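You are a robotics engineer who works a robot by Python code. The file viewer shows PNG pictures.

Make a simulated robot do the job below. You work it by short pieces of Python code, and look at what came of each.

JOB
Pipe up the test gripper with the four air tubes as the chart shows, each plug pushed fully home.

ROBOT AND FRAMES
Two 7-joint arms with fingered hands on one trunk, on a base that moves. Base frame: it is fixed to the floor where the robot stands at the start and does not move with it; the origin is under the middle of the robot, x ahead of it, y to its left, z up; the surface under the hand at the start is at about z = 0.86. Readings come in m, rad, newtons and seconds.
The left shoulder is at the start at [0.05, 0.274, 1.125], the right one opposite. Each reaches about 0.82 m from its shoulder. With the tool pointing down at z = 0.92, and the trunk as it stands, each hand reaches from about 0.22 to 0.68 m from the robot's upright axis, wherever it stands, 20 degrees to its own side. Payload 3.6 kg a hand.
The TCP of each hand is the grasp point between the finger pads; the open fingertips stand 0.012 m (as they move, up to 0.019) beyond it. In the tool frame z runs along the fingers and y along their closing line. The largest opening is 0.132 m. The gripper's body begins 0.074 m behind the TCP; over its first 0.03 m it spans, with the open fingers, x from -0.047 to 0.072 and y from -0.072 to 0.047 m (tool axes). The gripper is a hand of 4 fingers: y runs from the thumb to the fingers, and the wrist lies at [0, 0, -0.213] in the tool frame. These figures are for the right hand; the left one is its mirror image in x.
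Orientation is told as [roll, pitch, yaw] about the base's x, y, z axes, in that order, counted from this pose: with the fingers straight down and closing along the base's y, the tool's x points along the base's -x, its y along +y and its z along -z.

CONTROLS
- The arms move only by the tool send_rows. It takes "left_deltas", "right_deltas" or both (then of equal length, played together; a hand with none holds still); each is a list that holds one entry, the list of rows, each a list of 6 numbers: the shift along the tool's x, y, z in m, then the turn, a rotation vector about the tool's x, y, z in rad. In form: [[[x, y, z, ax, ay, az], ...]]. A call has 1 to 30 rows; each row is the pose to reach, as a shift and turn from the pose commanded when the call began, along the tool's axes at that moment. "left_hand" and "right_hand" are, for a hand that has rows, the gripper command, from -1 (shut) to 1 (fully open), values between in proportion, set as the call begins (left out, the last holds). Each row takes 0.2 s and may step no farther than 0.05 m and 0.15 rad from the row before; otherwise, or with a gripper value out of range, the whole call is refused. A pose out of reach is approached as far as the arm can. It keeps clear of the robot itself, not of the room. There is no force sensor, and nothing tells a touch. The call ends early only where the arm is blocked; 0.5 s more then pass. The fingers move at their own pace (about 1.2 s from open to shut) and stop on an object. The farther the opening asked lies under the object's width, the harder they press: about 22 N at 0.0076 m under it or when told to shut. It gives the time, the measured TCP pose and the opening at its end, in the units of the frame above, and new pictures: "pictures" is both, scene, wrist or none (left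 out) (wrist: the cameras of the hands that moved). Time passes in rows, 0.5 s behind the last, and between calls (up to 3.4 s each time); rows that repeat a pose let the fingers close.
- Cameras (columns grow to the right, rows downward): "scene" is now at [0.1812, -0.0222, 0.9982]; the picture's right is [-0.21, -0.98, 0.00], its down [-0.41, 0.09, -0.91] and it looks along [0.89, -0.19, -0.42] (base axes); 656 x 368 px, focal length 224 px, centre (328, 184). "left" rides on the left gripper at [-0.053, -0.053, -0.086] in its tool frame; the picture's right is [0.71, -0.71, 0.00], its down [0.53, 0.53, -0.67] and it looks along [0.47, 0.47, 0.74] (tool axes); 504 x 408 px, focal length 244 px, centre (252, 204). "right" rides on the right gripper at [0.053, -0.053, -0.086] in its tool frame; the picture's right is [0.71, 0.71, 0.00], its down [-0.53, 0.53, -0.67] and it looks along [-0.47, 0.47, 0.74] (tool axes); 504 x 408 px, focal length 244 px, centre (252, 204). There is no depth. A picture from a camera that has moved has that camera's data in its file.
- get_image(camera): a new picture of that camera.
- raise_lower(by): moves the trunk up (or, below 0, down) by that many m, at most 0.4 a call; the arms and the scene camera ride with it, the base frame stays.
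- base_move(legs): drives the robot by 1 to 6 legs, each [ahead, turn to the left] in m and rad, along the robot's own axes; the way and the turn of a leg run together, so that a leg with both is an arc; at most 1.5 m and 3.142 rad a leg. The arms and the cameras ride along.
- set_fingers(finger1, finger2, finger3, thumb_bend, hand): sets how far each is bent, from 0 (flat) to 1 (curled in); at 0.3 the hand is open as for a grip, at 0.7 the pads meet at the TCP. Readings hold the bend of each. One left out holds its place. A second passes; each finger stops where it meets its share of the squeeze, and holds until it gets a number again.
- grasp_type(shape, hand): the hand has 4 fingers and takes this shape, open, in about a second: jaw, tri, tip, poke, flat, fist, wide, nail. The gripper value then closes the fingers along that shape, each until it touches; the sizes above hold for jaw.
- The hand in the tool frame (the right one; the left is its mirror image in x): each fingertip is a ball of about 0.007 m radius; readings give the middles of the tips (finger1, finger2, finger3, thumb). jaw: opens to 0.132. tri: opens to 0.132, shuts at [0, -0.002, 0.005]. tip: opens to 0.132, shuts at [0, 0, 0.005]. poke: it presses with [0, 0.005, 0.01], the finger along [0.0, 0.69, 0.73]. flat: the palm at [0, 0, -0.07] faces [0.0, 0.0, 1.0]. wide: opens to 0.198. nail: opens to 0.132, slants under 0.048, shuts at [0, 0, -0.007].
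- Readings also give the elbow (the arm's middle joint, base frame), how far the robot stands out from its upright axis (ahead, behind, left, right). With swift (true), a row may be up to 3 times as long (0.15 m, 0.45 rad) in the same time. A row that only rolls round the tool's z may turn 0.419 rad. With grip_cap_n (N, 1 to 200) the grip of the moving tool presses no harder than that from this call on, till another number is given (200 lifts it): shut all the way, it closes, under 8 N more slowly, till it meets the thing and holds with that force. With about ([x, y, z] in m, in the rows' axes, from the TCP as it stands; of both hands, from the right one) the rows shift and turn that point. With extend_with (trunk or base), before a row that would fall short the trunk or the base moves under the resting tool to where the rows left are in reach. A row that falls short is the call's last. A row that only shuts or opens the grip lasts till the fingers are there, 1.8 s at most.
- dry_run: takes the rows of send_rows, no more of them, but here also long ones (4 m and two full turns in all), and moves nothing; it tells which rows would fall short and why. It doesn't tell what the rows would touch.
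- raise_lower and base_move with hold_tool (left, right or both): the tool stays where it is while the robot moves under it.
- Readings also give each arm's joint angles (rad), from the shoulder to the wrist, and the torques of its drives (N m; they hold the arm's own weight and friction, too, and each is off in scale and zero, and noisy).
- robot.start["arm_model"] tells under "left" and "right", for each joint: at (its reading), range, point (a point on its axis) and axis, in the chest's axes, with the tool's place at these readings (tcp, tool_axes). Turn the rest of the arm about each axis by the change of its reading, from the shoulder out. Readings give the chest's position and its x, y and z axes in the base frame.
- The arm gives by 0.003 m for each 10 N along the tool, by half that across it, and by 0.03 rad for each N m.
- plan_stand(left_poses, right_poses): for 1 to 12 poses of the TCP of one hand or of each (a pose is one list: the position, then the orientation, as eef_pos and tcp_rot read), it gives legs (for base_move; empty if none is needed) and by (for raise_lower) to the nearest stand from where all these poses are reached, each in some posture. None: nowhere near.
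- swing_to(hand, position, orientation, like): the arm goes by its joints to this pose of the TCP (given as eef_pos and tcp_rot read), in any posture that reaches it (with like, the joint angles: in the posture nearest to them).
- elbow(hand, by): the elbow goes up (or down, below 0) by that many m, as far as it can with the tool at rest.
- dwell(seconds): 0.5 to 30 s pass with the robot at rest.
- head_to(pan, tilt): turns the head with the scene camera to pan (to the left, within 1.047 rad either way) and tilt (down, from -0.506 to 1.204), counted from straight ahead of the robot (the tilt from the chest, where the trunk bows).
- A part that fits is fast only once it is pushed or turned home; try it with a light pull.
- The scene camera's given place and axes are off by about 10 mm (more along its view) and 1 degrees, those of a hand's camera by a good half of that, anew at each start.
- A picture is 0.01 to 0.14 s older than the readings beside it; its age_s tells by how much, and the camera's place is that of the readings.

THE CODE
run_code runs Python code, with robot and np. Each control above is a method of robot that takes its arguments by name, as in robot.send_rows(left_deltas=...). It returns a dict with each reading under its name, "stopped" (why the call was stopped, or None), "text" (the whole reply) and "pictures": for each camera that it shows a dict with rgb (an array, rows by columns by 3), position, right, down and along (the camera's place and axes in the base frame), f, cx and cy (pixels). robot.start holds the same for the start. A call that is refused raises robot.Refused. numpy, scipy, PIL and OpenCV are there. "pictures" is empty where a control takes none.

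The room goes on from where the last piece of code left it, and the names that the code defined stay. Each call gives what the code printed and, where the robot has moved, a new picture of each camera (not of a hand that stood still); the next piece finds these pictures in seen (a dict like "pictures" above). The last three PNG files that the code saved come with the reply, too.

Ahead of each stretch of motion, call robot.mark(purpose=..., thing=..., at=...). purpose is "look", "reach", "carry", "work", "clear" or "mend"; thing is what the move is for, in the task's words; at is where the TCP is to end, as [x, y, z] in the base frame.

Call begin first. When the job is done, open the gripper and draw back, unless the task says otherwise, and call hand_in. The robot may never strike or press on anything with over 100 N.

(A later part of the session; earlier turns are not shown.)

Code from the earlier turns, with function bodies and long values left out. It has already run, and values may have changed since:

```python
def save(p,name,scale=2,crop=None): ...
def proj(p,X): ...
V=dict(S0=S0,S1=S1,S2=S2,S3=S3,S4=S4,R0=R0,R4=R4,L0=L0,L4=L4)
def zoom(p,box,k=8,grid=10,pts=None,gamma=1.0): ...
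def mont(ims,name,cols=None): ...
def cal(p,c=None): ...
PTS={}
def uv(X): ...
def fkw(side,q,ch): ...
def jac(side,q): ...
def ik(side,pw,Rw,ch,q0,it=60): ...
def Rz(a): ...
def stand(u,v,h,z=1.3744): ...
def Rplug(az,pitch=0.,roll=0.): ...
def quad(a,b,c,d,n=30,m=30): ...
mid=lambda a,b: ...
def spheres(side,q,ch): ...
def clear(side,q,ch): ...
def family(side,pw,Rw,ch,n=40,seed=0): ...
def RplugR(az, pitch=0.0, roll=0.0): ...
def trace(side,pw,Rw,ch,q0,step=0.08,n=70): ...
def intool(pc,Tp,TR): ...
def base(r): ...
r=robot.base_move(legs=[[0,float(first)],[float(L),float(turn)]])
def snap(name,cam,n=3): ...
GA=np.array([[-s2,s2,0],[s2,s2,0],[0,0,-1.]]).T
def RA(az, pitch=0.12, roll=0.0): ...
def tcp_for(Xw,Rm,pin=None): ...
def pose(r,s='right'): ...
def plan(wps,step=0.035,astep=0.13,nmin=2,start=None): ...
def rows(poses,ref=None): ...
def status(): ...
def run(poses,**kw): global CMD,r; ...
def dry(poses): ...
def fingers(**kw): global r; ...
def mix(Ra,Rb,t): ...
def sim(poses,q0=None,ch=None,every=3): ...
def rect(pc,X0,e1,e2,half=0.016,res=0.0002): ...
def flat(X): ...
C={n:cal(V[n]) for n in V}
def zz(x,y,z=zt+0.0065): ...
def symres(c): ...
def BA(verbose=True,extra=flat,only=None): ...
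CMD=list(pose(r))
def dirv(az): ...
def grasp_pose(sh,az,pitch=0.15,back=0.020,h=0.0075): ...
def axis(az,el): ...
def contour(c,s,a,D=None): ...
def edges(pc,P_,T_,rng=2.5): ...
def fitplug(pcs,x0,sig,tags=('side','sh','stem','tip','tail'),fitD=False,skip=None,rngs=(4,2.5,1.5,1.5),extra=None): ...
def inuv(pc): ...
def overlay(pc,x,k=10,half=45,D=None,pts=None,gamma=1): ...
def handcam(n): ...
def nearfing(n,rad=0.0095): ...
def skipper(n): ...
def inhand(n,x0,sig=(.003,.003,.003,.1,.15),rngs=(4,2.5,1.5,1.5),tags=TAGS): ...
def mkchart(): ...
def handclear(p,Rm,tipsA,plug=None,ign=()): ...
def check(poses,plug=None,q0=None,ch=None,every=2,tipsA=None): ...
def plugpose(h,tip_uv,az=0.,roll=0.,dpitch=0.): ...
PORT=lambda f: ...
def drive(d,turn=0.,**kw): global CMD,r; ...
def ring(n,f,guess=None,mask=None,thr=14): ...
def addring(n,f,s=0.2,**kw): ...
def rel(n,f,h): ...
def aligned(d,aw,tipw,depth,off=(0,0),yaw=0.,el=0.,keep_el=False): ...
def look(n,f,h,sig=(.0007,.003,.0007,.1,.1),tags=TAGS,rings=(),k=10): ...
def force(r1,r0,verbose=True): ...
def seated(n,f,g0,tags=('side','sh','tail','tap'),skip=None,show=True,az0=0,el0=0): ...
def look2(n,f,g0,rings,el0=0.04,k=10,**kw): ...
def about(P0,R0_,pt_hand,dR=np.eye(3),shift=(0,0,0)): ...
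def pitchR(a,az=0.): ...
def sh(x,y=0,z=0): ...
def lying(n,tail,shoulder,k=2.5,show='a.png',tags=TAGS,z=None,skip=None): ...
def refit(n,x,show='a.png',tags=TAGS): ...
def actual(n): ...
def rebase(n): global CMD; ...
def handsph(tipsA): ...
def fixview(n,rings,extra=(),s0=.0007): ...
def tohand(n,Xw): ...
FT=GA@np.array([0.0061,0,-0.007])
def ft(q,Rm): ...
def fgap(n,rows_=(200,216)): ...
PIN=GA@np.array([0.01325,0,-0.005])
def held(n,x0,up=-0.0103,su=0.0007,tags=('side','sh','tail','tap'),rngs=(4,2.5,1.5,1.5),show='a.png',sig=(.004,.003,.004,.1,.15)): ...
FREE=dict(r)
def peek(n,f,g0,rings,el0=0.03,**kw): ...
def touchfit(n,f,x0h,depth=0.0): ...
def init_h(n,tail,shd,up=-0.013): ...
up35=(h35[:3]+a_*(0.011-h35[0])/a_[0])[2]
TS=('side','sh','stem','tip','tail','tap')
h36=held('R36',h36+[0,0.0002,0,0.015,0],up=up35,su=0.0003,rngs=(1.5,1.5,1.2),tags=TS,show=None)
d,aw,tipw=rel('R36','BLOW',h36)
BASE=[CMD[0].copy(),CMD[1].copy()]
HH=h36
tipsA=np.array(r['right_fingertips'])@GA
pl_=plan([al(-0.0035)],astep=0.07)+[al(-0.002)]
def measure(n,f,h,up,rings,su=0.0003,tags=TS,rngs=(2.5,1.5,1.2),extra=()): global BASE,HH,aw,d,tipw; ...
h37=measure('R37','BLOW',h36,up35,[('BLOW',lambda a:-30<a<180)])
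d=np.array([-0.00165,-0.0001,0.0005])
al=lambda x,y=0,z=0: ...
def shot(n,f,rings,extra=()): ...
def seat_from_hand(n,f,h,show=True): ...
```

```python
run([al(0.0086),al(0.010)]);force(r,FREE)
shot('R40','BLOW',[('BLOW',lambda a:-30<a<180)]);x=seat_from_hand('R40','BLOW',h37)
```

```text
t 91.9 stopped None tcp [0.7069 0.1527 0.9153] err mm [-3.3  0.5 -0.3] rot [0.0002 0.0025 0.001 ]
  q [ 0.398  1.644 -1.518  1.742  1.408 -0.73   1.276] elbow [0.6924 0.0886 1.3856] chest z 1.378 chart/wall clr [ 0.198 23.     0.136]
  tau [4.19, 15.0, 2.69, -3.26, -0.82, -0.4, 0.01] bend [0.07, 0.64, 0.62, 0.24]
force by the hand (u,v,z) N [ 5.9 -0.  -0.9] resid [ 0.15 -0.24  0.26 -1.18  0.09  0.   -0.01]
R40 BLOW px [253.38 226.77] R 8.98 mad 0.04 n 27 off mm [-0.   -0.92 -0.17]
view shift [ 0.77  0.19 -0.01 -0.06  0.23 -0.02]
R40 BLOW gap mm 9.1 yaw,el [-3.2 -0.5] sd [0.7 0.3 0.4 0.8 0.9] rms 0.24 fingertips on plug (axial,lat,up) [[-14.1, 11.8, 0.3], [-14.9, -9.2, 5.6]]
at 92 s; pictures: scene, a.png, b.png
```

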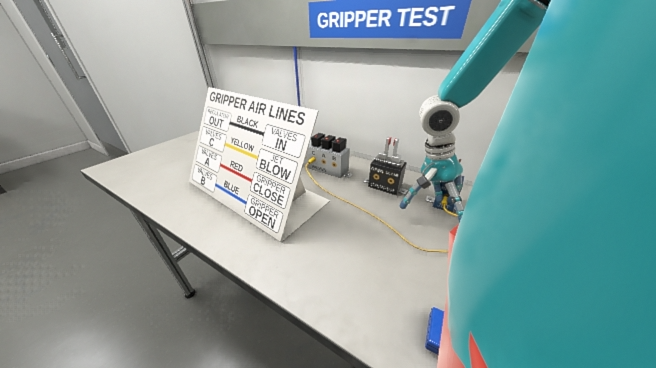

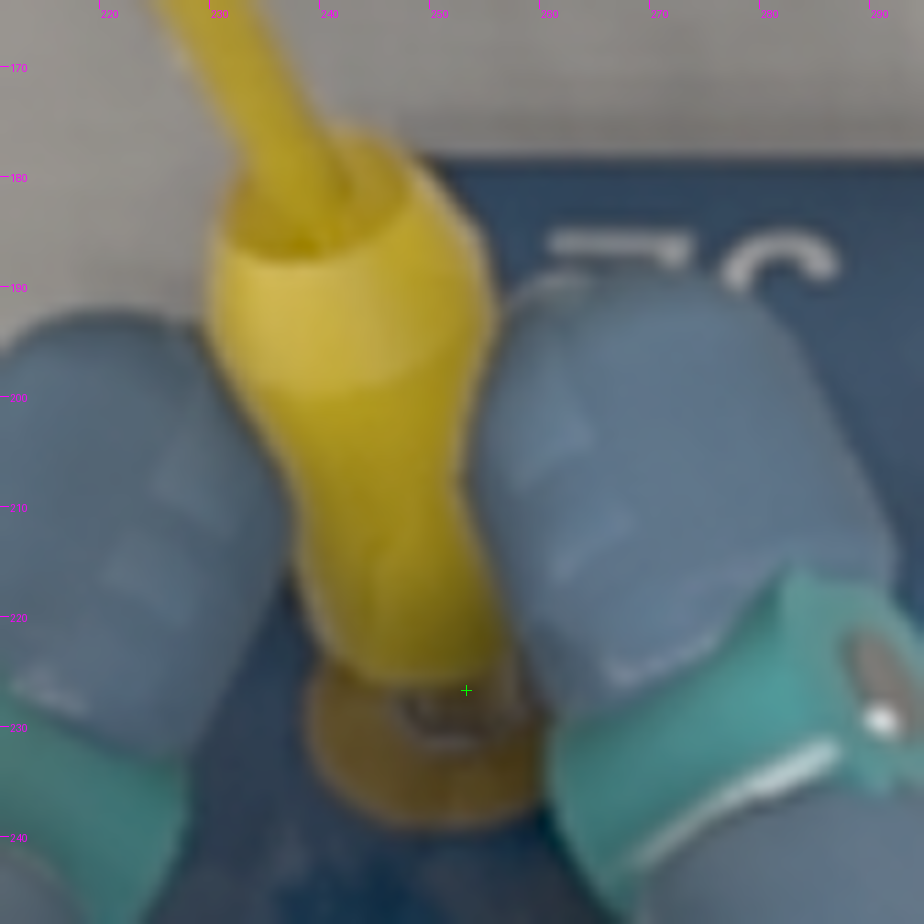

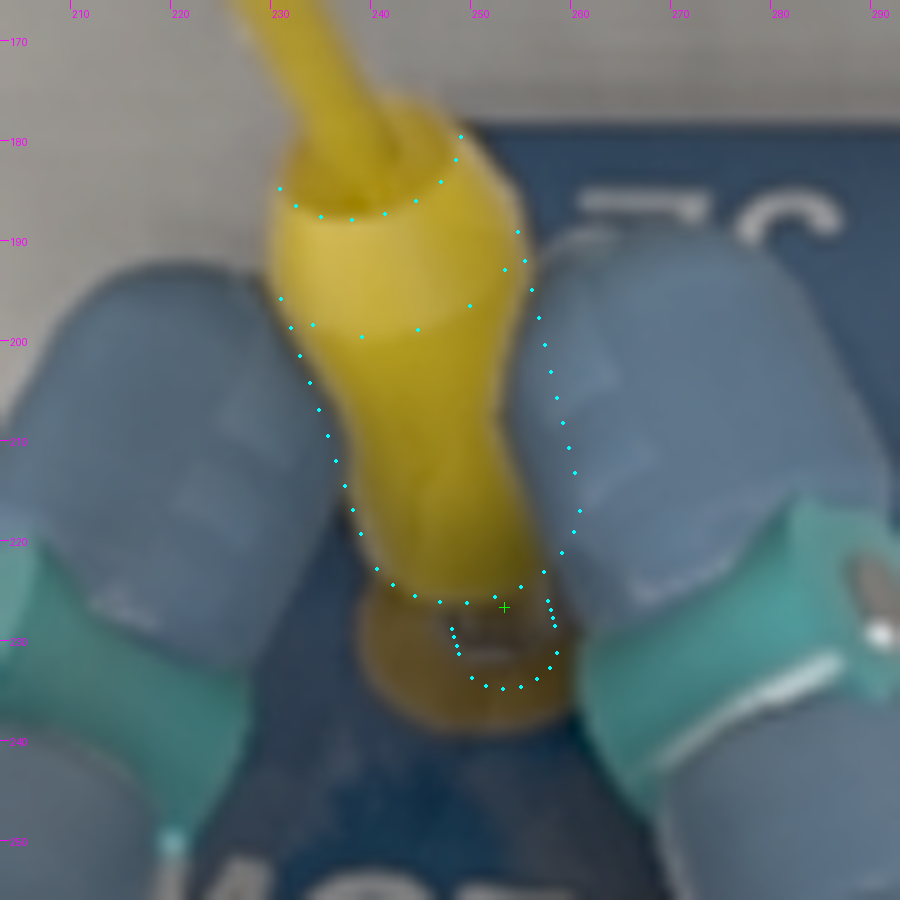

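```python
run([al(0.0085),al(0.0068)]);force(r,FREE)
fingers(finger2=0.60,finger3=0.60)
shot('R41','BLOW',[('BLOW',lambda a:-40<a<200)]);x=seat_from_hand('R41','BLOW',h37+[-0.001,0,0,0,0]);status()
```

```text
t 92.6 stopped None tcp [0.7048 0.1514 0.9153] err mm [-2.1 -0.7 -0.3] rot [-0.0026 -0.0005  0.0013]
  q [ 0.398  1.646 -1.518  1.751  1.395 -0.73   1.293] elbow [0.6924 0.0886 1.3856] chest z 1.3788 chart/wall clr [ 0.2   23.     0.135]
  tau [4.21, 13.2, 3.12, -0.6, -0.3, -0.31, 0.08] bend [0.07, 0.63, 0.62, 0.24]
force by the hand (u,v,z) N [1.7 0.1 1. ] resid [-0.15 -0.7   0.36 -0.35  0.01 -0.02  0.02]
None [0.07, 0.58, 0.59, 0.24] tips(n,l,up) mm [[-68.0, 67.4, 8.7], [19.0, 18.0, -8.4], [16.9, -17.2, -5.9], [-67.5, -67.4, 8.7]]
R41 BLOW px [254.61 228.79] R 8.99 mad 0.05 n 40 off mm [ 0.   -0.33  0.  ]
view shift [ 0.29  0.02 -0.   -0.01  0.09 -0.01]
R41 BLOW gap mm 10.4 yaw,el [0.4 4.2] sd [1.1 0.4 0.7 0.8 1. ] rms 0.40 fingertips on plug (axial,lat,up) [[-2.8, 18.4, 1.4], [-12.1, -13.6, 13.0]]
t 93.9 stopped None tcp [0.7048 0.1519 0.9155] err mm [-2.1 -0.2 -0.1] rot [-0.0028  0.0016  0.0007]
  q [ 0.398  1.644 -1.518  1.752  1.391 -0.731  1.293] elbow [0.6924 0.0886 1.3856] chest z 1.3788 chart/wall clr [ 0.199 23.     0.136]
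  tau [4.6, 13.89, 2.88, -1.27, -0.24, -0.46, 0.14] bend [0.07, 0.58, 0.59, 0.24]
at 94 s; pictures: scene, a.png, b.png
```

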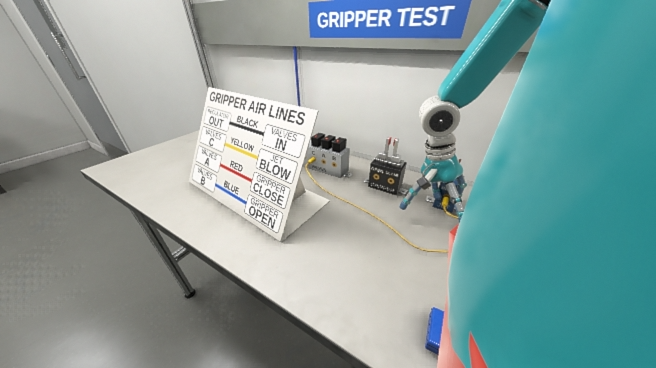

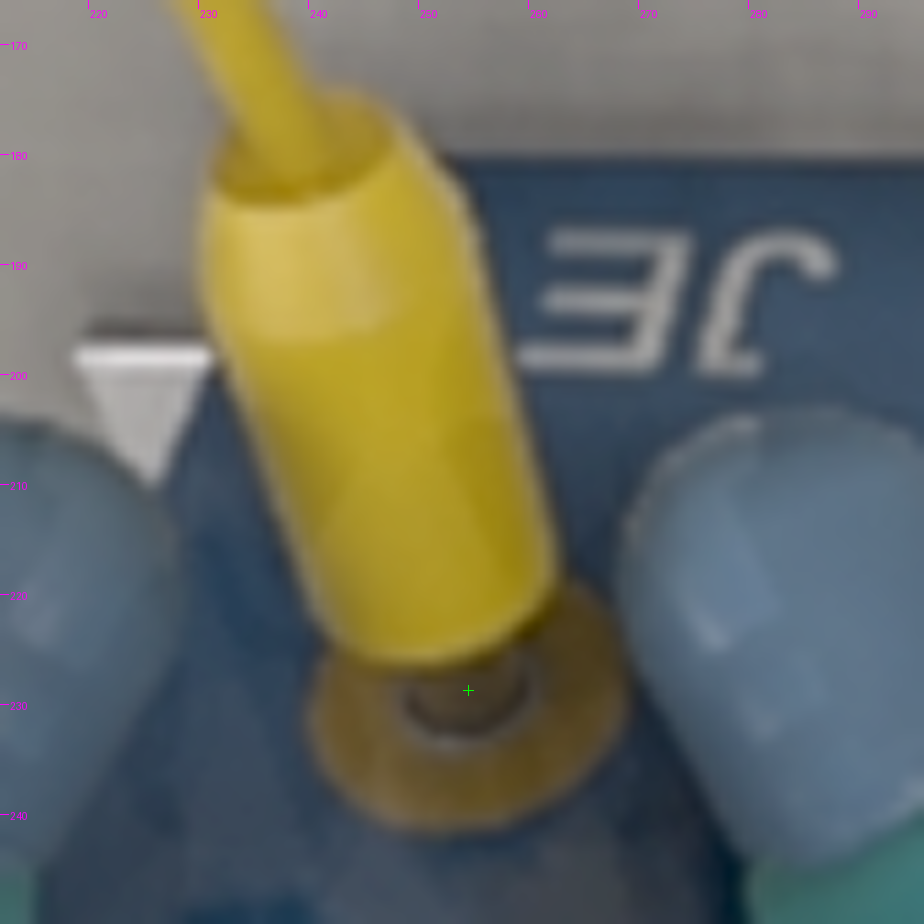

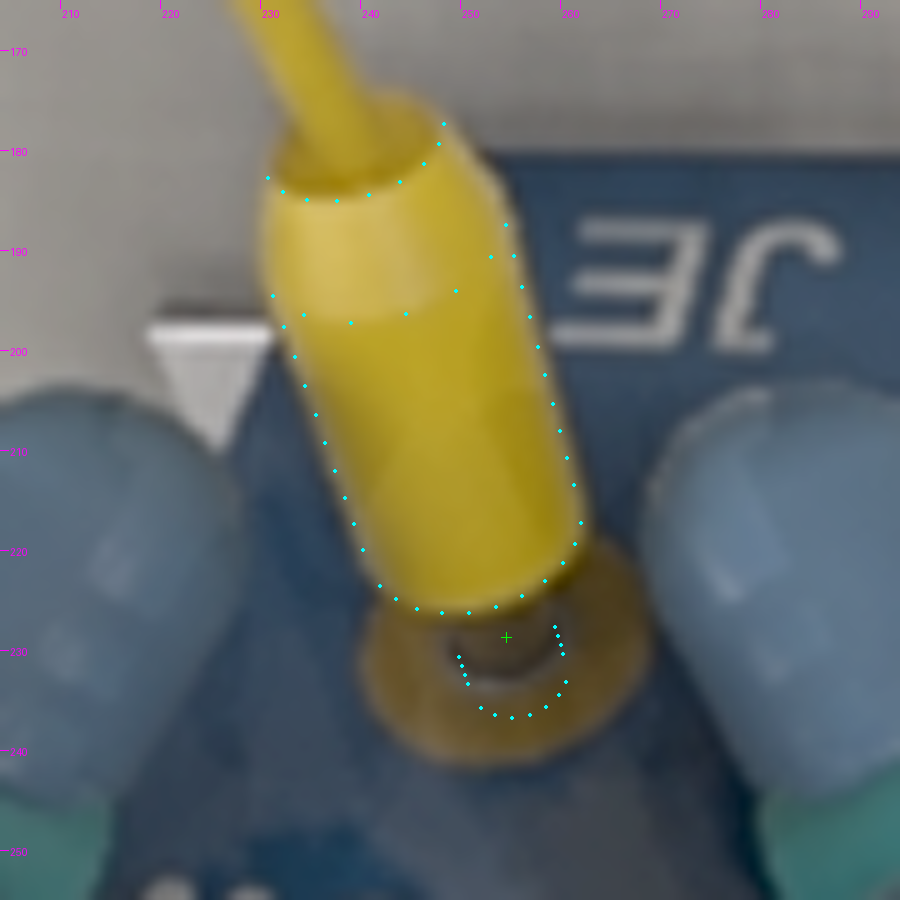

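```python
import inspect
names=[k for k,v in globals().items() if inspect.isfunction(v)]
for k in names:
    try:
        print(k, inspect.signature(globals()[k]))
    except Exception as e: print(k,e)
print(status())
print(PTS)
```

```text
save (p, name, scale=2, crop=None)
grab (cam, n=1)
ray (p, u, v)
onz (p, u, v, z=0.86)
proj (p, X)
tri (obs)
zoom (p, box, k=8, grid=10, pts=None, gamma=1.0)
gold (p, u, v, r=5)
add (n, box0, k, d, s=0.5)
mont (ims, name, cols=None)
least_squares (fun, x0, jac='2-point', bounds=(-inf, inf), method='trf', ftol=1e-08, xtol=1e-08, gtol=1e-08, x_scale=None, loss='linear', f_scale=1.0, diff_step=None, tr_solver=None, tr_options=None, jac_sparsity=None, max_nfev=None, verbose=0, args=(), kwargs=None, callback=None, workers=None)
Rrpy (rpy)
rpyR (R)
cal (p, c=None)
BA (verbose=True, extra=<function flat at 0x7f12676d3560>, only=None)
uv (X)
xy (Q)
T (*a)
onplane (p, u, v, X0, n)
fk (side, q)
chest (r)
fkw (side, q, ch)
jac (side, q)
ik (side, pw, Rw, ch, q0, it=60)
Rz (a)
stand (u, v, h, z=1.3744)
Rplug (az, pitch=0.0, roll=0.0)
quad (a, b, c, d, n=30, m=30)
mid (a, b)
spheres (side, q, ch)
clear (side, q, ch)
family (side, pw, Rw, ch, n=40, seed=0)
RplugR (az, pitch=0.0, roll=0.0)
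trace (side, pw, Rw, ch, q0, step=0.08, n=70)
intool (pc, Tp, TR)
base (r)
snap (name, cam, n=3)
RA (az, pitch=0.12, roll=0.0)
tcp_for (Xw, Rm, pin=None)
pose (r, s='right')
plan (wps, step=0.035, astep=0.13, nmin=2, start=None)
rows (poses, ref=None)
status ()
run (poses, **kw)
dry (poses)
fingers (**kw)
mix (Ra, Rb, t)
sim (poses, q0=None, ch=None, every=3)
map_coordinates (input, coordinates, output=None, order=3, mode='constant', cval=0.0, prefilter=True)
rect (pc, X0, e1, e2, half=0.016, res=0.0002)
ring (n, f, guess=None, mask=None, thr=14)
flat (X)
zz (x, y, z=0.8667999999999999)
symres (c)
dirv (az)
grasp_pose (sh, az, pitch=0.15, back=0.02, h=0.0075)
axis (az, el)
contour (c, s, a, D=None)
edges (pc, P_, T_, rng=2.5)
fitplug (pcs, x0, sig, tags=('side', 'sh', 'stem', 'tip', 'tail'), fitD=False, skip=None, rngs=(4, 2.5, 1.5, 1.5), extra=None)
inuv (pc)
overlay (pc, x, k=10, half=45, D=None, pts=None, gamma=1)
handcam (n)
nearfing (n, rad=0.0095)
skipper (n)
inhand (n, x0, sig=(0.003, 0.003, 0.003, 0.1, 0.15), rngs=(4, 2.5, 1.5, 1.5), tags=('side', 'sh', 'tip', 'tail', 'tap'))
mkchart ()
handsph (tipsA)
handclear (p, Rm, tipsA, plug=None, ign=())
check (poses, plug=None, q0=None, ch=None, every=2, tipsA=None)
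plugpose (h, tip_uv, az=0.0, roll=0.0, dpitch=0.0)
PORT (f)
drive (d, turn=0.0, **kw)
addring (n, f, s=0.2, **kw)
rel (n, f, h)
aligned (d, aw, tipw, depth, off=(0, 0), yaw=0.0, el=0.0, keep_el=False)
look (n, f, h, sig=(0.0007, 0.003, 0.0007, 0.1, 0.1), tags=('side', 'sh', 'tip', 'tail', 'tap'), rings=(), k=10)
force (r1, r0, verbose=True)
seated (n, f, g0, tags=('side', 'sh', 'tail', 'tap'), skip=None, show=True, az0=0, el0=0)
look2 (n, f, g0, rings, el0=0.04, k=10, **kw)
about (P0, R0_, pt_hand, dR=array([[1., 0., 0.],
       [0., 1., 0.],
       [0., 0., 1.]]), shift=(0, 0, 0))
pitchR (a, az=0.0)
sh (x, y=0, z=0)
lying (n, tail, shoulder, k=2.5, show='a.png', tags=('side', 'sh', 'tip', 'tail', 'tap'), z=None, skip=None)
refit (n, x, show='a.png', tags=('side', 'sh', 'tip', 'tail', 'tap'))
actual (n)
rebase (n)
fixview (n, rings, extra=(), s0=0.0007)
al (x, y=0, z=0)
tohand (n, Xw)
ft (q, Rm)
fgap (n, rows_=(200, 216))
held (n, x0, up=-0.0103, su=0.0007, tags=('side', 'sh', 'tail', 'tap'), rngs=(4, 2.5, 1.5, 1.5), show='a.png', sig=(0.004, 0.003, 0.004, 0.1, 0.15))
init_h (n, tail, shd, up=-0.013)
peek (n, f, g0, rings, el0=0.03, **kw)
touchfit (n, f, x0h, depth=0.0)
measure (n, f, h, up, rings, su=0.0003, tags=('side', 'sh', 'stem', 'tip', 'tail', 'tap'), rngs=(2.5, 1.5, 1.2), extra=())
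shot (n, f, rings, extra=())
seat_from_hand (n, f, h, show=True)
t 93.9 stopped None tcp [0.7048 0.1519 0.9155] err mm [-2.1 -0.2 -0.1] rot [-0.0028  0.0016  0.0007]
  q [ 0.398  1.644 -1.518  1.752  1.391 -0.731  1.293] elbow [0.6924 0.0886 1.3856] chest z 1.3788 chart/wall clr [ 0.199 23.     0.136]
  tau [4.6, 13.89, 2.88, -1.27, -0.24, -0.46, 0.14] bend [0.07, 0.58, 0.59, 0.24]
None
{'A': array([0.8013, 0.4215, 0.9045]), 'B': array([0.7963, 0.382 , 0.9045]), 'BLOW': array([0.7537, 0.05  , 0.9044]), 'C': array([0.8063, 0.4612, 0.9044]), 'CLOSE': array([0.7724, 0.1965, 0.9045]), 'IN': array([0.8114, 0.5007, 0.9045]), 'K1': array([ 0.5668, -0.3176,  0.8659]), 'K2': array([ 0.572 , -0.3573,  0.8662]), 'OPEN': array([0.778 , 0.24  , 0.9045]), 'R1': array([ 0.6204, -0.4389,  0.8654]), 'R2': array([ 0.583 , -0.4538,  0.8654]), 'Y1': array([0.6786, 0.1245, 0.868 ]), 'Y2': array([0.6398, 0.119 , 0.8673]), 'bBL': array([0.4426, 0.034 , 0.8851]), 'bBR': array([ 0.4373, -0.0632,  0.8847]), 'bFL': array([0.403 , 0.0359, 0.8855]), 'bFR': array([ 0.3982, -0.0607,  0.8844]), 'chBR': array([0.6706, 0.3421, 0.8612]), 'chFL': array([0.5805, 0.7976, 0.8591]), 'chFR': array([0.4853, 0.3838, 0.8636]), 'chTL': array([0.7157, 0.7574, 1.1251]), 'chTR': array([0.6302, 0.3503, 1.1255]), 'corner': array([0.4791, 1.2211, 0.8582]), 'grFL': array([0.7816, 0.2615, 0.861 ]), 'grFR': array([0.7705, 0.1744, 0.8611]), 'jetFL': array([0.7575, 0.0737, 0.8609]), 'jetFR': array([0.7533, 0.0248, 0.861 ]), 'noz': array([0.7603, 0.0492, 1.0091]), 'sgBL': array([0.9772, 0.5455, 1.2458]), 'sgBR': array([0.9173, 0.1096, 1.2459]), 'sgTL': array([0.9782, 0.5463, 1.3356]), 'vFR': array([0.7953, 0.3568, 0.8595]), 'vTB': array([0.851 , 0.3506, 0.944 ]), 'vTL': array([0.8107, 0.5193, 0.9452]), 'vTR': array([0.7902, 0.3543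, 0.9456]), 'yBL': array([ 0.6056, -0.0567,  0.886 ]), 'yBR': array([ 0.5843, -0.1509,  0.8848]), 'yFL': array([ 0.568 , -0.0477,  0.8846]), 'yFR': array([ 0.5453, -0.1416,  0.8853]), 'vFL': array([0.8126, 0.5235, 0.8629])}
at 94 s; pictures: none, as the robot has not moved
```

```python
import dis
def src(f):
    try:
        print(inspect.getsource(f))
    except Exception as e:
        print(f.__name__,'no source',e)
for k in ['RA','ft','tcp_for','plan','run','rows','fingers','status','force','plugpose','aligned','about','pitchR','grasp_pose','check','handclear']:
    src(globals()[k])
print('GA',GA,'FT',FT,'PIN',PIN)
print('CMD',CMD)
print(tipsA, HH)
```

```text
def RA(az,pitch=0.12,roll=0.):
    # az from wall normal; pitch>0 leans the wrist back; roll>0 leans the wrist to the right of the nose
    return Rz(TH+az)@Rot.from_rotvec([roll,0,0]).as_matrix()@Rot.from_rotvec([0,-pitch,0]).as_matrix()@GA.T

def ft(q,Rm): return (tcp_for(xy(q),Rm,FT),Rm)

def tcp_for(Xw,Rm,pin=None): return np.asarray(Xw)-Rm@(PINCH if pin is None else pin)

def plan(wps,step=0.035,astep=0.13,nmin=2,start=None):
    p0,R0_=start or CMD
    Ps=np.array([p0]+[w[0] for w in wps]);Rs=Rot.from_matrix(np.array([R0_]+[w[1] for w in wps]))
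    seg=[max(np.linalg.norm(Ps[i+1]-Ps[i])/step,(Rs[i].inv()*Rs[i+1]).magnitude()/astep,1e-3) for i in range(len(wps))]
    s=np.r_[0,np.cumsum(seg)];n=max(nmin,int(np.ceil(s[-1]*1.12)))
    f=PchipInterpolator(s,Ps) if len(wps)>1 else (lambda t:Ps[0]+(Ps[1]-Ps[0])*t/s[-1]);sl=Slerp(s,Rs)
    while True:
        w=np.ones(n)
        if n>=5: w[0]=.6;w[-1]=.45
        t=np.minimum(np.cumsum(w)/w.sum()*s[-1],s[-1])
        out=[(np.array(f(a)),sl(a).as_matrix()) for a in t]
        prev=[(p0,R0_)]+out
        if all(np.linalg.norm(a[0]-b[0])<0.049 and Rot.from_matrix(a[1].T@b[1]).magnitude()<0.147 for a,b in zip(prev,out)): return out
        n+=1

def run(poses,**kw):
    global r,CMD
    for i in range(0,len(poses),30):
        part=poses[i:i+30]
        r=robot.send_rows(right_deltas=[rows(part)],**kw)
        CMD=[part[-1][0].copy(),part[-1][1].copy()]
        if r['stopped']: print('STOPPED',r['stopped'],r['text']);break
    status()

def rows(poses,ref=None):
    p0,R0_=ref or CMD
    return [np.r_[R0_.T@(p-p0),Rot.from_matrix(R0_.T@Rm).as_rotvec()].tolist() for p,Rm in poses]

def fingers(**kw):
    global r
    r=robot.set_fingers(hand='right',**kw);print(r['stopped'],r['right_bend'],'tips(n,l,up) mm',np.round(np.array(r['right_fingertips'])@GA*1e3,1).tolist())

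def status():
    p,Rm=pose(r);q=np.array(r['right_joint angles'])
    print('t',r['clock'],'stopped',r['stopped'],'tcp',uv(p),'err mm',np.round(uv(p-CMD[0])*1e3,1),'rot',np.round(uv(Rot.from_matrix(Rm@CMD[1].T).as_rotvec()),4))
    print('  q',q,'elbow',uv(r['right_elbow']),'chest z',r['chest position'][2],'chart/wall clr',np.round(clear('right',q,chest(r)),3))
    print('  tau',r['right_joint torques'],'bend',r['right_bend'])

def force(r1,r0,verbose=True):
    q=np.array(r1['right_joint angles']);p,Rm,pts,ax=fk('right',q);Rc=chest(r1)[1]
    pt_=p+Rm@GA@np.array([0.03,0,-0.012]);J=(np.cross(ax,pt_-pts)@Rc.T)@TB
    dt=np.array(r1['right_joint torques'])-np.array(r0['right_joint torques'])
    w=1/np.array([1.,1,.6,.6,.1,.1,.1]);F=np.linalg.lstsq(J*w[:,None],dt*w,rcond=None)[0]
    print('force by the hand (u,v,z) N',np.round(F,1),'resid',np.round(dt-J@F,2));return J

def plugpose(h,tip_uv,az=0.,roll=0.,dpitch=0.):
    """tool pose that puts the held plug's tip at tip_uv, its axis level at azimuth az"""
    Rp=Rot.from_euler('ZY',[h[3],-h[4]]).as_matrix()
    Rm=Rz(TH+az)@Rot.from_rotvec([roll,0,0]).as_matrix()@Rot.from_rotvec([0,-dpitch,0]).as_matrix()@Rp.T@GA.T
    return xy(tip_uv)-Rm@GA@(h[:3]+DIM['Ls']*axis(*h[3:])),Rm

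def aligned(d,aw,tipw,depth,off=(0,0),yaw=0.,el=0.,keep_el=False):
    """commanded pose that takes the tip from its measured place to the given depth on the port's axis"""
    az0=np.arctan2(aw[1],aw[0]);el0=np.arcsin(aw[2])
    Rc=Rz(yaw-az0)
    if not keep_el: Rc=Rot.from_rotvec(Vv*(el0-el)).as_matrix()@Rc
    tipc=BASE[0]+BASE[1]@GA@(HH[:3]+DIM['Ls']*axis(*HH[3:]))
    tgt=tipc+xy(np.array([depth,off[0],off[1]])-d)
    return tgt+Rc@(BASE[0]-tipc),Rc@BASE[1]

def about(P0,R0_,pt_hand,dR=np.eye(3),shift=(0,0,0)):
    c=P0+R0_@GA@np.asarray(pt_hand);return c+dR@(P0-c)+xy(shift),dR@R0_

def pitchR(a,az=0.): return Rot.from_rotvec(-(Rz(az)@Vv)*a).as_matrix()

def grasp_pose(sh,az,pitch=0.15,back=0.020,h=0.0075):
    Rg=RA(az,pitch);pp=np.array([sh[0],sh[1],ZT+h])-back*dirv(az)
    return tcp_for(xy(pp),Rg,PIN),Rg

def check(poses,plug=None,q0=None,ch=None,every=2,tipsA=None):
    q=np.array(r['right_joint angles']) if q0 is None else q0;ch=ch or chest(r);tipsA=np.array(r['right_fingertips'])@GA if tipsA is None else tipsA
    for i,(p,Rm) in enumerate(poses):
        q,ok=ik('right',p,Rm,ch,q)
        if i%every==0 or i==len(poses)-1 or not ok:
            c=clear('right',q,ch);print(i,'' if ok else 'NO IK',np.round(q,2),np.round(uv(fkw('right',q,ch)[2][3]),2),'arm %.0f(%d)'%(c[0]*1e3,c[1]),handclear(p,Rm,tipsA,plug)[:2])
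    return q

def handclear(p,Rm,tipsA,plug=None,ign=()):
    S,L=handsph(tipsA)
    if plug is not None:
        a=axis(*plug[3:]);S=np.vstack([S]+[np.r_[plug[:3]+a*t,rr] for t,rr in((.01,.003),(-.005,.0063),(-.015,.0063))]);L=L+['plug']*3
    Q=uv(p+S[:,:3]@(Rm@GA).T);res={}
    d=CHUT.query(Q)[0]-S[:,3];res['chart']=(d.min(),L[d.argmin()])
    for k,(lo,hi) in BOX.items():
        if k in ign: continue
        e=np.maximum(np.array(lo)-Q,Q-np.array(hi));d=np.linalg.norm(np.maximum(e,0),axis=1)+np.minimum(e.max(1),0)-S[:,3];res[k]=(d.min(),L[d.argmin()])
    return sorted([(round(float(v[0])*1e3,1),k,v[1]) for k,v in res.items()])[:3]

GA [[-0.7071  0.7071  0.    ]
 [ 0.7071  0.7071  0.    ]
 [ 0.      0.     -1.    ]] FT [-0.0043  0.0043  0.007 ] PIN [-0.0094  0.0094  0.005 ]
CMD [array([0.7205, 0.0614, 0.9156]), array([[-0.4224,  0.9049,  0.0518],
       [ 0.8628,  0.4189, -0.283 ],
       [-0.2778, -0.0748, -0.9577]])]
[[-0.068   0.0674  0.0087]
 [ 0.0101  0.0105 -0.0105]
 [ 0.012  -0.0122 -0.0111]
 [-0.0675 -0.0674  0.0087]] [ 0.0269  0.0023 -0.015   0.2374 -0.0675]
at 94 s; pictures: none, as the robot has not moved
```

```python
snap('R42','right',3); C['R42']=cal(V['R42'])
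save(V['R42'],'a.png',2)
print(r.keys())
print({k:r[k] for k in r if k not in ('text','pictures')})
```

```text
dict_keys(['stopped', 'text', 'clock', 'left_eef_pos', 'left_tcp_rot', 'left_finger_gap', 'left_shape', 'left_bend', 'left_fingertips', 'left_joint angles', 'left_joint torques', 'left_elbow', 'right_eef_pos', 'right_tcp_rot', 'right_finger_gap', 'right_shape', 'right_bend', 'right_fingertips', 'right_joint angles', 'right_joint torques', 'right_elbow', 'trunk travel left (down, up)', 'robot x, y, heading', 'stands out', 'chest position', 'chest axes', 'head pan, tilt', 'pictures'])
{'stopped': None, 'clock': 93.9, 'left_eef_pos': [0.1194, 0.4434, 1.4661], 'left_tcp_rot': [0.0, 0.001, 1.415], 'left_finger_gap': 0.0645, 'left_shape': 'fingers', 'left_bend': [0.3, 0.55, 1.0, 0.55], 'left_fingertips': [[-0.0729, 0.0, 0.0047], [-0.0006, 0.0314, 0.0043], [-0.0175, 0.0001, -0.0381], [-0.0003, -0.0323, 0.0053]], 'left_joint angles': [1.969, 0.553, -1.011, 1.274, -1.204, 2.002, -0.283], 'left_joint torques': [12.15, 5.93, 5.15, -0.72, 0.01, -0.08, -0.05], 'left_elbow': [-0.133, 0.3836, 1.5504], 'right_eef_pos': [0.7184, 0.0614, 0.9155], 'right_tcp_rot': [-0.081, -0.283, -1.114], 'right_finger_gap': 0.1192, 'right_shape': 'fingers', 'right_bend': [0.07, 0.58, 0.59, 0.24], 'right_fingertips': [[0.0957, -0.0004, -0.0087], [-0.0007, 0.0261, 0.0084], [-0.0241, -0.0002, 0.0059], [0.0001, -0.0954, -0.0087]], 'right_joint angles': [0.398, 1.644, -1.518, 1.752, 1.391, -0.731, 1.293], 'right_joint torques': [4.6, 13.89, 2.88, -1.27, -0.24, -0.46, 0.14], 'right_elbow': [0.698, 0.0002, 1.3856], 'trunk travel left (down, up)': [-0.654, 0.022], 'robot x, y, heading': [0.1002, 0.0301, 1.415], 'stands out': [0.495, 0.261, 0.359, 0.658], 'chest position': [0.1012, 0.0266, 1.3788], 'chest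 axes': [[0.156, 0.9878, -0.0007], [-0.9878, 0.156, -0.0003], [-0.0001, 0.0007, 1.0]], 'head pan, tilt': [-0.998, 0.618]}
at 94 s; pictures: a.png
```

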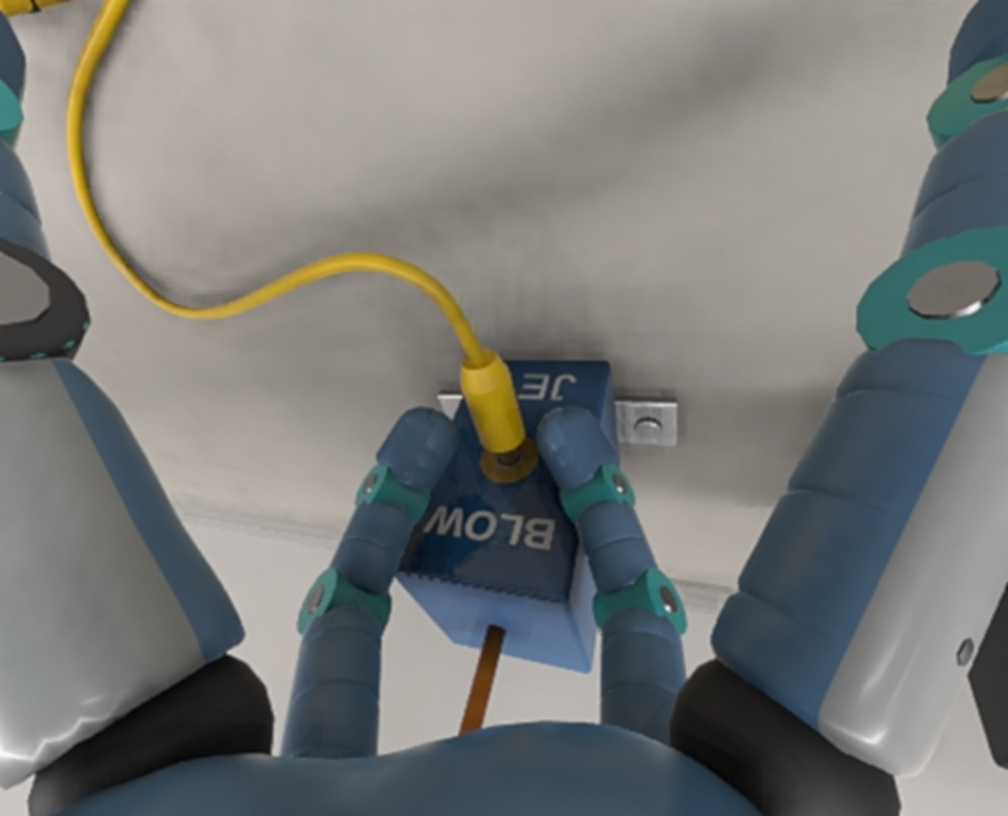

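```python
fixview('R42',[('BLOW',lambda a: not(215<a<325))])
x=seated('R42','BLOW',0.0104,el0=0.07)
overlay(inuv(C['R42']),x,10,45,pts=proj(C['R42'],[PTS['BLOW']]),gamma=.7).save('a.png')
rebase('R42')
a=axis(*x[3:]);q=x[:3]-0.035*a+[0,0,0.0015]
print('target tips',q)
Rp=RA(0.0,0.10,-0.2)
tgt=ft(q,Rp)
ps=plan([tgt],step=0.008,astep=0.07)
tp=np.array(r['right_fingertips'])@GA
for p,Rm in [tuple(CMD)]+ps:
    t=uv(p+tp[1:3]@(Rm@GA).T)-x[:3]
    print(np.round(t*1e3,1).tolist())
check(ps,every=1)
```

```text
R42 BLOW px [254.66 228.71] R 9.04 mad 0.05 n 51 off mm [ 0.   -0.31 -0.06]
view shift [ 0.26  0.07 -0.01 -0.02  0.08 -0.01]
R42 BLOW gap mm 10.1 yaw,el [0.4 4.5] sd [1.  0.4 0.7 0.8 0.9] rms 0.35 fingertips on plug (axial,lat,up) [[-3.1, 18.5, 1.6], [-12.4, -13.5, 13.3]]
reading vs camera mm [ 0.4 -0.2 -0.1]
target tips [0.6963 0.1451 0.9032]
[[-3.4, 17.7, 1.3], [-13.5, -14.4, 12.2]]
[[-7.9, 17.6, -0.3], [-16.1, -15.0, 10.2]]
[[-12.5, 17.6, -1.9], [-18.8, -15.6, 8.2]]
[[-17.2, 17.5, -3.4], [-21.5, -16.2, 6.3]]
[[-22.0, 17.3, -4.9], [-24.3, -16.6, 4.3]]
0  [ 0.39  1.64 -1.52  1.77  1.35 -0.71  1.28] [0.69 0.09 1.38] arm 202(23) [(4.4, 'jet', 'f1'), (11.4, 'noz', 'palm')]
1  [ 0.38  1.65 -1.53  1.79  1.31 -0.68  1.27] [0.69 0.09 1.38] arm 205(23) [(8.8, 'jet', 'f1'), (13.8, 'noz', 'palm')]
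2  [ 0.37  1.65 -1.53  1.81  1.26 -0.66  1.26] [0.69 0.08 1.38] arm 208(23) [(13.3, 'jet', 'f1'), (16.5, 'noz', 'palm')]
3  [ 0.36  1.66 -1.54  1.83  1.21 -0.63  1.25] [0.69 0.08 1.39] arm 212(23) [(14.8, 'jet', 'k2'), (19.4, 'noz', 'palm')]
at 94 s; pictures: a.png
```

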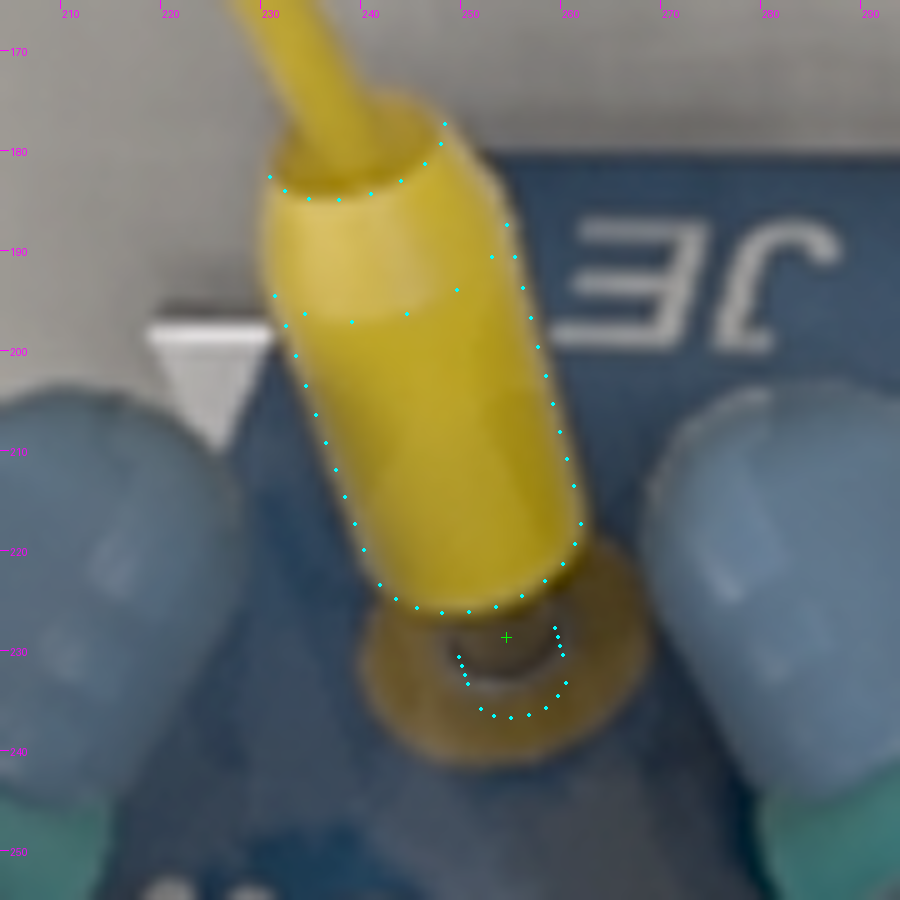

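```python
Rp=RA(0.0,0.14,-0.13)
q=x[:3]-0.0355*a+[0,0,0.0012]
tgt=ft(q,Rp)
ps=plan([tgt],step=0.01,astep=0.08)
print(handclear(*ft(q+[0.012,0,0.002],Rp),np.array([tp[0],[.0065,.0065,-.007],[.0065,-.0065,-.007],tp[3]])))
robot.mark(purpose='work',thing='yellow plug at JET BLOW',at=tgt[0].tolist())
run(ps)
FREE=r
x=peek('R43','BLOW',0.010,[('BLOW',lambda a: not(215<a<325))],el0=0.07)
pc=inuv(C['R43']);hc=handcam('R43');M=np.stack([pc[k] for k in('right','down','along')],1)@np.stack([hc[k] for k in('right','down','along')],1).T
print('closed tip rel shoulder',np.round((pc['position']+M@(FT@GA-hc['position'])-x[:3])*1e3,1))
```

```text
[(10.9, 'noz', 'palm'), (13.6, 'jet', 'k2'), (27.9, 'stalk', 'palm')]
t 95.2 stopped None tcp [0.6903 0.1466 0.9093] err mm [1.5 0.7 0.4] rot [-0.0011 -0.0036  0.0012]
  q [ 0.393  1.688 -1.611  1.894  1.    -0.569  1.454] elbow [0.6936 0.0802 1.3942] chest z 1.3761 chart/wall clr [ 0.223 23.     0.143]
  tau [3.59, 12.0, 2.95, -0.14, -0.03, -0.13, 0.14] bend [0.07, 0.6, 0.6, 0.24]
R43 BLOW px [246.76 247.26] R 9.03 mad 0.03 n 51 off mm [-0.   -0.3   0.02]
view shift [ 0.28  0.01  0.01 -0.    0.09 -0.02]
R43 BLOW gap mm 12.7 yaw,el [-0.3  3.2] sd [1.5 0.2 0.8 0.6 0.8] rms 0.26 fingertips on plug (axial,lat,up) [[-20.2, 17.6, 1.3], [-20.5, -15.0, 3.6]]
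closed tip rel shoulder [-30.3   1.1  -1.7]
at 95 s; pictures: scene, right, a.png
```

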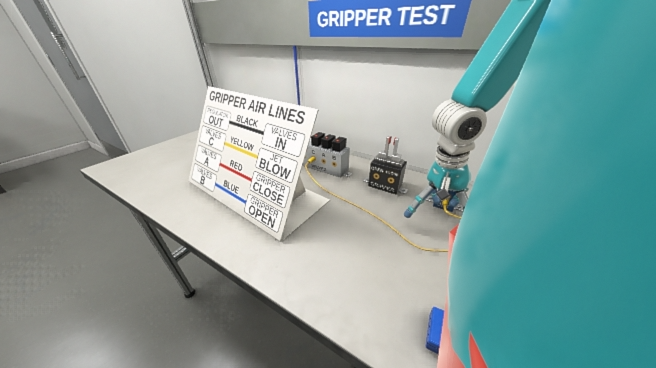

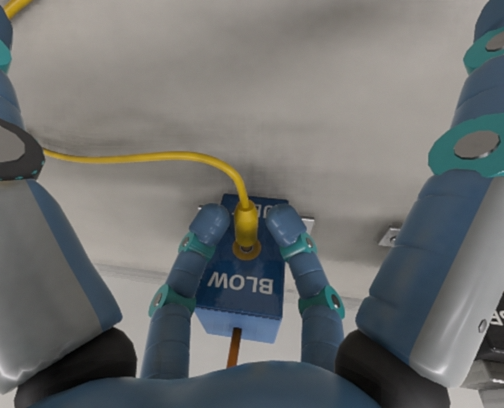

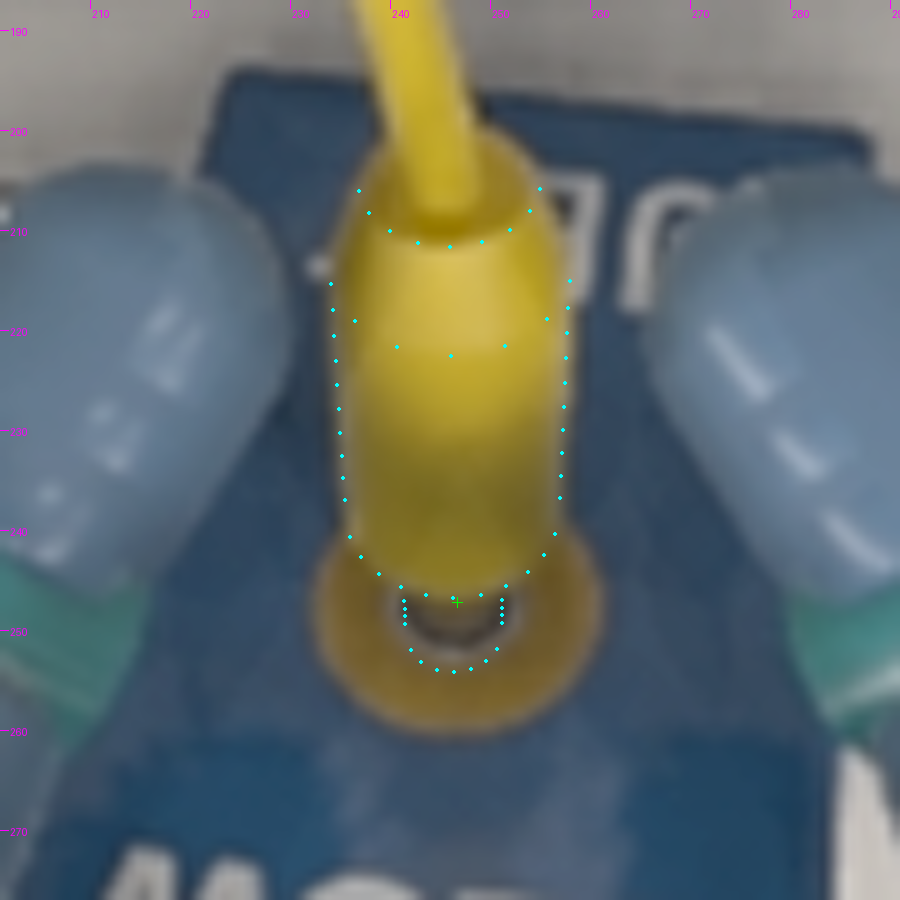

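```python
B0=[CMD[0].copy(),CMD[1].copy()]
run([sh(-0.003,-0.0007,0),sh(-0.0055,-0.0013,0.0002)])
FREE=r
fingers(finger2=0.70,finger3=0.70)
force(r,FREE)
x=peek('R44','BLOW',0.0105,[('BLOW',lambda a: not(215<a<325))],el0=0.06)
```

```text
t 95.8 stopped None tcp [0.6846 0.1463 0.9094] err mm [1.3 1.7 0.3] rot [ 0.0003 -0.0021  0.0012]
  q [ 0.386  1.684 -1.606  1.909  0.976 -0.579  1.482] elbow [0.6923 0.0824 1.3894] chest z 1.3761 chart/wall clr [ 0.223 23.     0.142]
  tau [4.49, 11.94, 2.96, 0.25, 0.1, -0.16, 0.04] bend [0.07, 0.6, 0.6, 0.24]
None [0.07, 0.67, 0.67, 0.24] tips(n,l,up) mm [[-68.0, 67.4, 8.7], [7.4, 6.6, -6.8], [7.4, -7.3, -7.2], [-67.5, -67.4, 8.7]]
force by the hand (u,v,z) N [-0.3 -0.1 -0.9] resid [-0.52  0.28 -0.13  0.33 -0.05  0.01  0.05]
R44 BLOW px [248.09 252.83] R 9.05 mad 0.05 n 51 off mm [-0.    0.15  0.5 ]
view shift [-0.07 -0.41  0.08  0.14 -0.02  0.01]
R44 BLOW gap mm 9.3 yaw,el [-1.7  6.8] sd [0.7 0.1 0.3 1.1 0.9] rms 0.18 fingertips on plug (axial,lat,up) [[-38.4, 5.6, 4.1], [-37.7, -8.2, 5.5]]
at 98 s; pictures: scene, right, a.png
```

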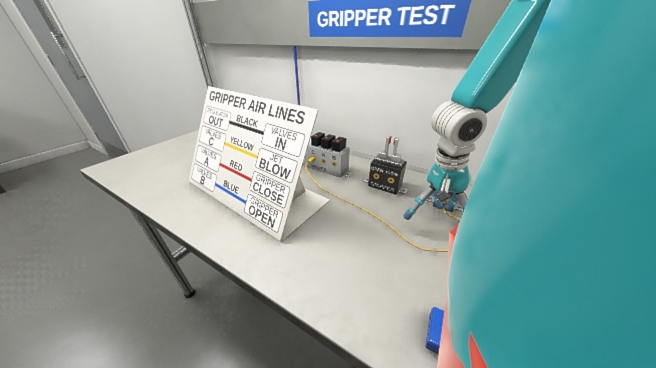

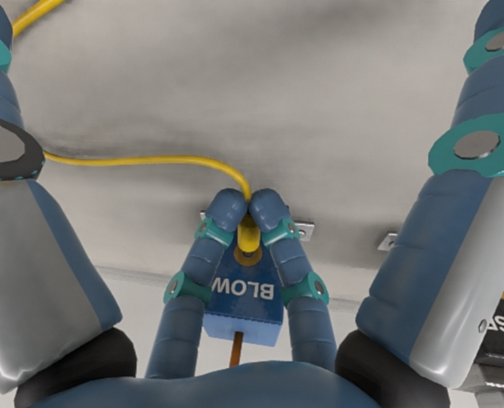

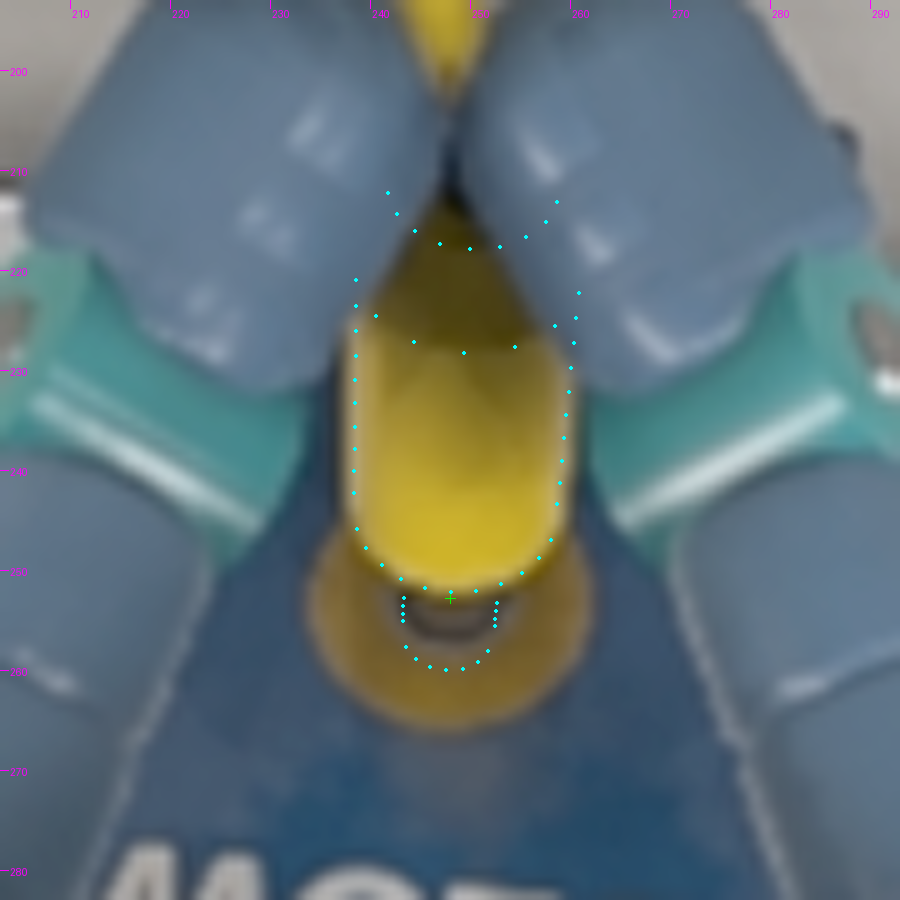

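```python
def seatedg(n,f,g0,sg=0.0002,el0=0.06,tags=('side','sh','tail','tap')):
    pc=inuv(C[n]);Pp=PORT(f)
    def ex(y):
        a=axis(*y[3:5]);t=(Pp[0]-y[0])/a[0];return np.r_[(y[:3]+a*t-Pp)[1:]/0.0003,(Pp[0]-y[0]-g0)/sg]
    o=fitplug([pc],[Pp[0]-g0,Pp[1],Pp[2],0,el0],np.array([.01,.01,.01,.15,.15]),tags=tags,skip=skipper(n),rngs=(3.5,2,1.5,1.5),extra=ex);x=o[0]
    hc=handcam(n);M=np.stack([pc[k] for k in('right','down','along')],1)@np.stack([hc[k] for k in('right','down','along')],1).T
    tips=pc['position']+(np.array(V[n]['r']['right_fingertips'])[1:3]@GA-hc['position'])@M.T
    a=axis(*x[3:]);e2=np.cross([0,0,1],a);e2/=np.linalg.norm(e2);e3=np.cross(a,e2)
    print(n,'gap %.1f'%((Pp[0]-x[0])*1e3),np.round(np.degrees(x[3:]),1),'rms %.2f'%o[3],'tips',np.round((tips-x[:3])@np.array([a,e2,e3]).T*1e3,1).tolist(),'tips-port',np.round((tips.mean(0)-Pp)*1e3,1));return x
for n in ['R42','R43','R44']:
    for g in (0.009,0.0102,0.0115): seatedg(n,'BLOW',g)
mont([zoom(V['R43'],(215,165,285,270),8,gamma=.6),zoom(V['R44'],(215,170,285,275),8,gamma=.6)],'a.png')
```

```text
R42 gap 9.1 [1.  5.3] rms 0.40 tips [[-3.8, 18.9, 2.4], [-13.2, -13.0, 14.2]] tips-port [-18.4   2.8   6.8]
R42 gap 10.2 [0.4 4.5] rms 0.34 tips [[-3.0, 18.5, 1.5], [-12.2, -13.5, 13.2]] tips-port [-18.4   2.8   6.8]
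R42 gap 11.5 [-0.   3.4] rms 0.33 tips [[-1.9, 18.0, 0.6], [-11.2, -14.1, 12.1]] tips-port [-18.4   2.8   6.8]
R43 gap 9.1 [0.7 5.2] rms 0.43 tips [[-23.3, 18.2, 4.1], [-24.0, -14.3, 6.5]] tips-port [-33.2   1.5   2.4]
R43 gap 10.2 [0.4 4.4] rms 0.37 tips [[-22.3, 18.0, 3.1], [-23.0, -14.5, 5.5]] tips-port [-33.2   1.5   2.4]
R43 gap 11.5 [0.1 3.8] rms 0.31 tips [[-21.2, 17.8, 2.2], [-21.7, -14.8, 4.5]] tips-port [-33.2   1.5   2.4]
R44 gap 9.0 [-1.4  7.2] rms 0.23 tips [[-38.6, 5.8, 4.5], [-38.0, -8.0, 5.9]] tips-port [-47.7   0.1  -0.8]
R44 gap 10.2 [-1.8  5.9] rms 0.20 tips [[-37.6, 5.5, 3.1], [-37.0, -8.3, 4.5]] tips-port [-47.7   0.1  -0.8]
R44 gap 11.4 [-2.   5.2] rms 0.19 tips [[-36.5, 5.3, 1.9], [-35.8, -8.5, 3.3]] tips-port [-47.7   0.1  -0.8]
at 98 s; pictures: a.png
```

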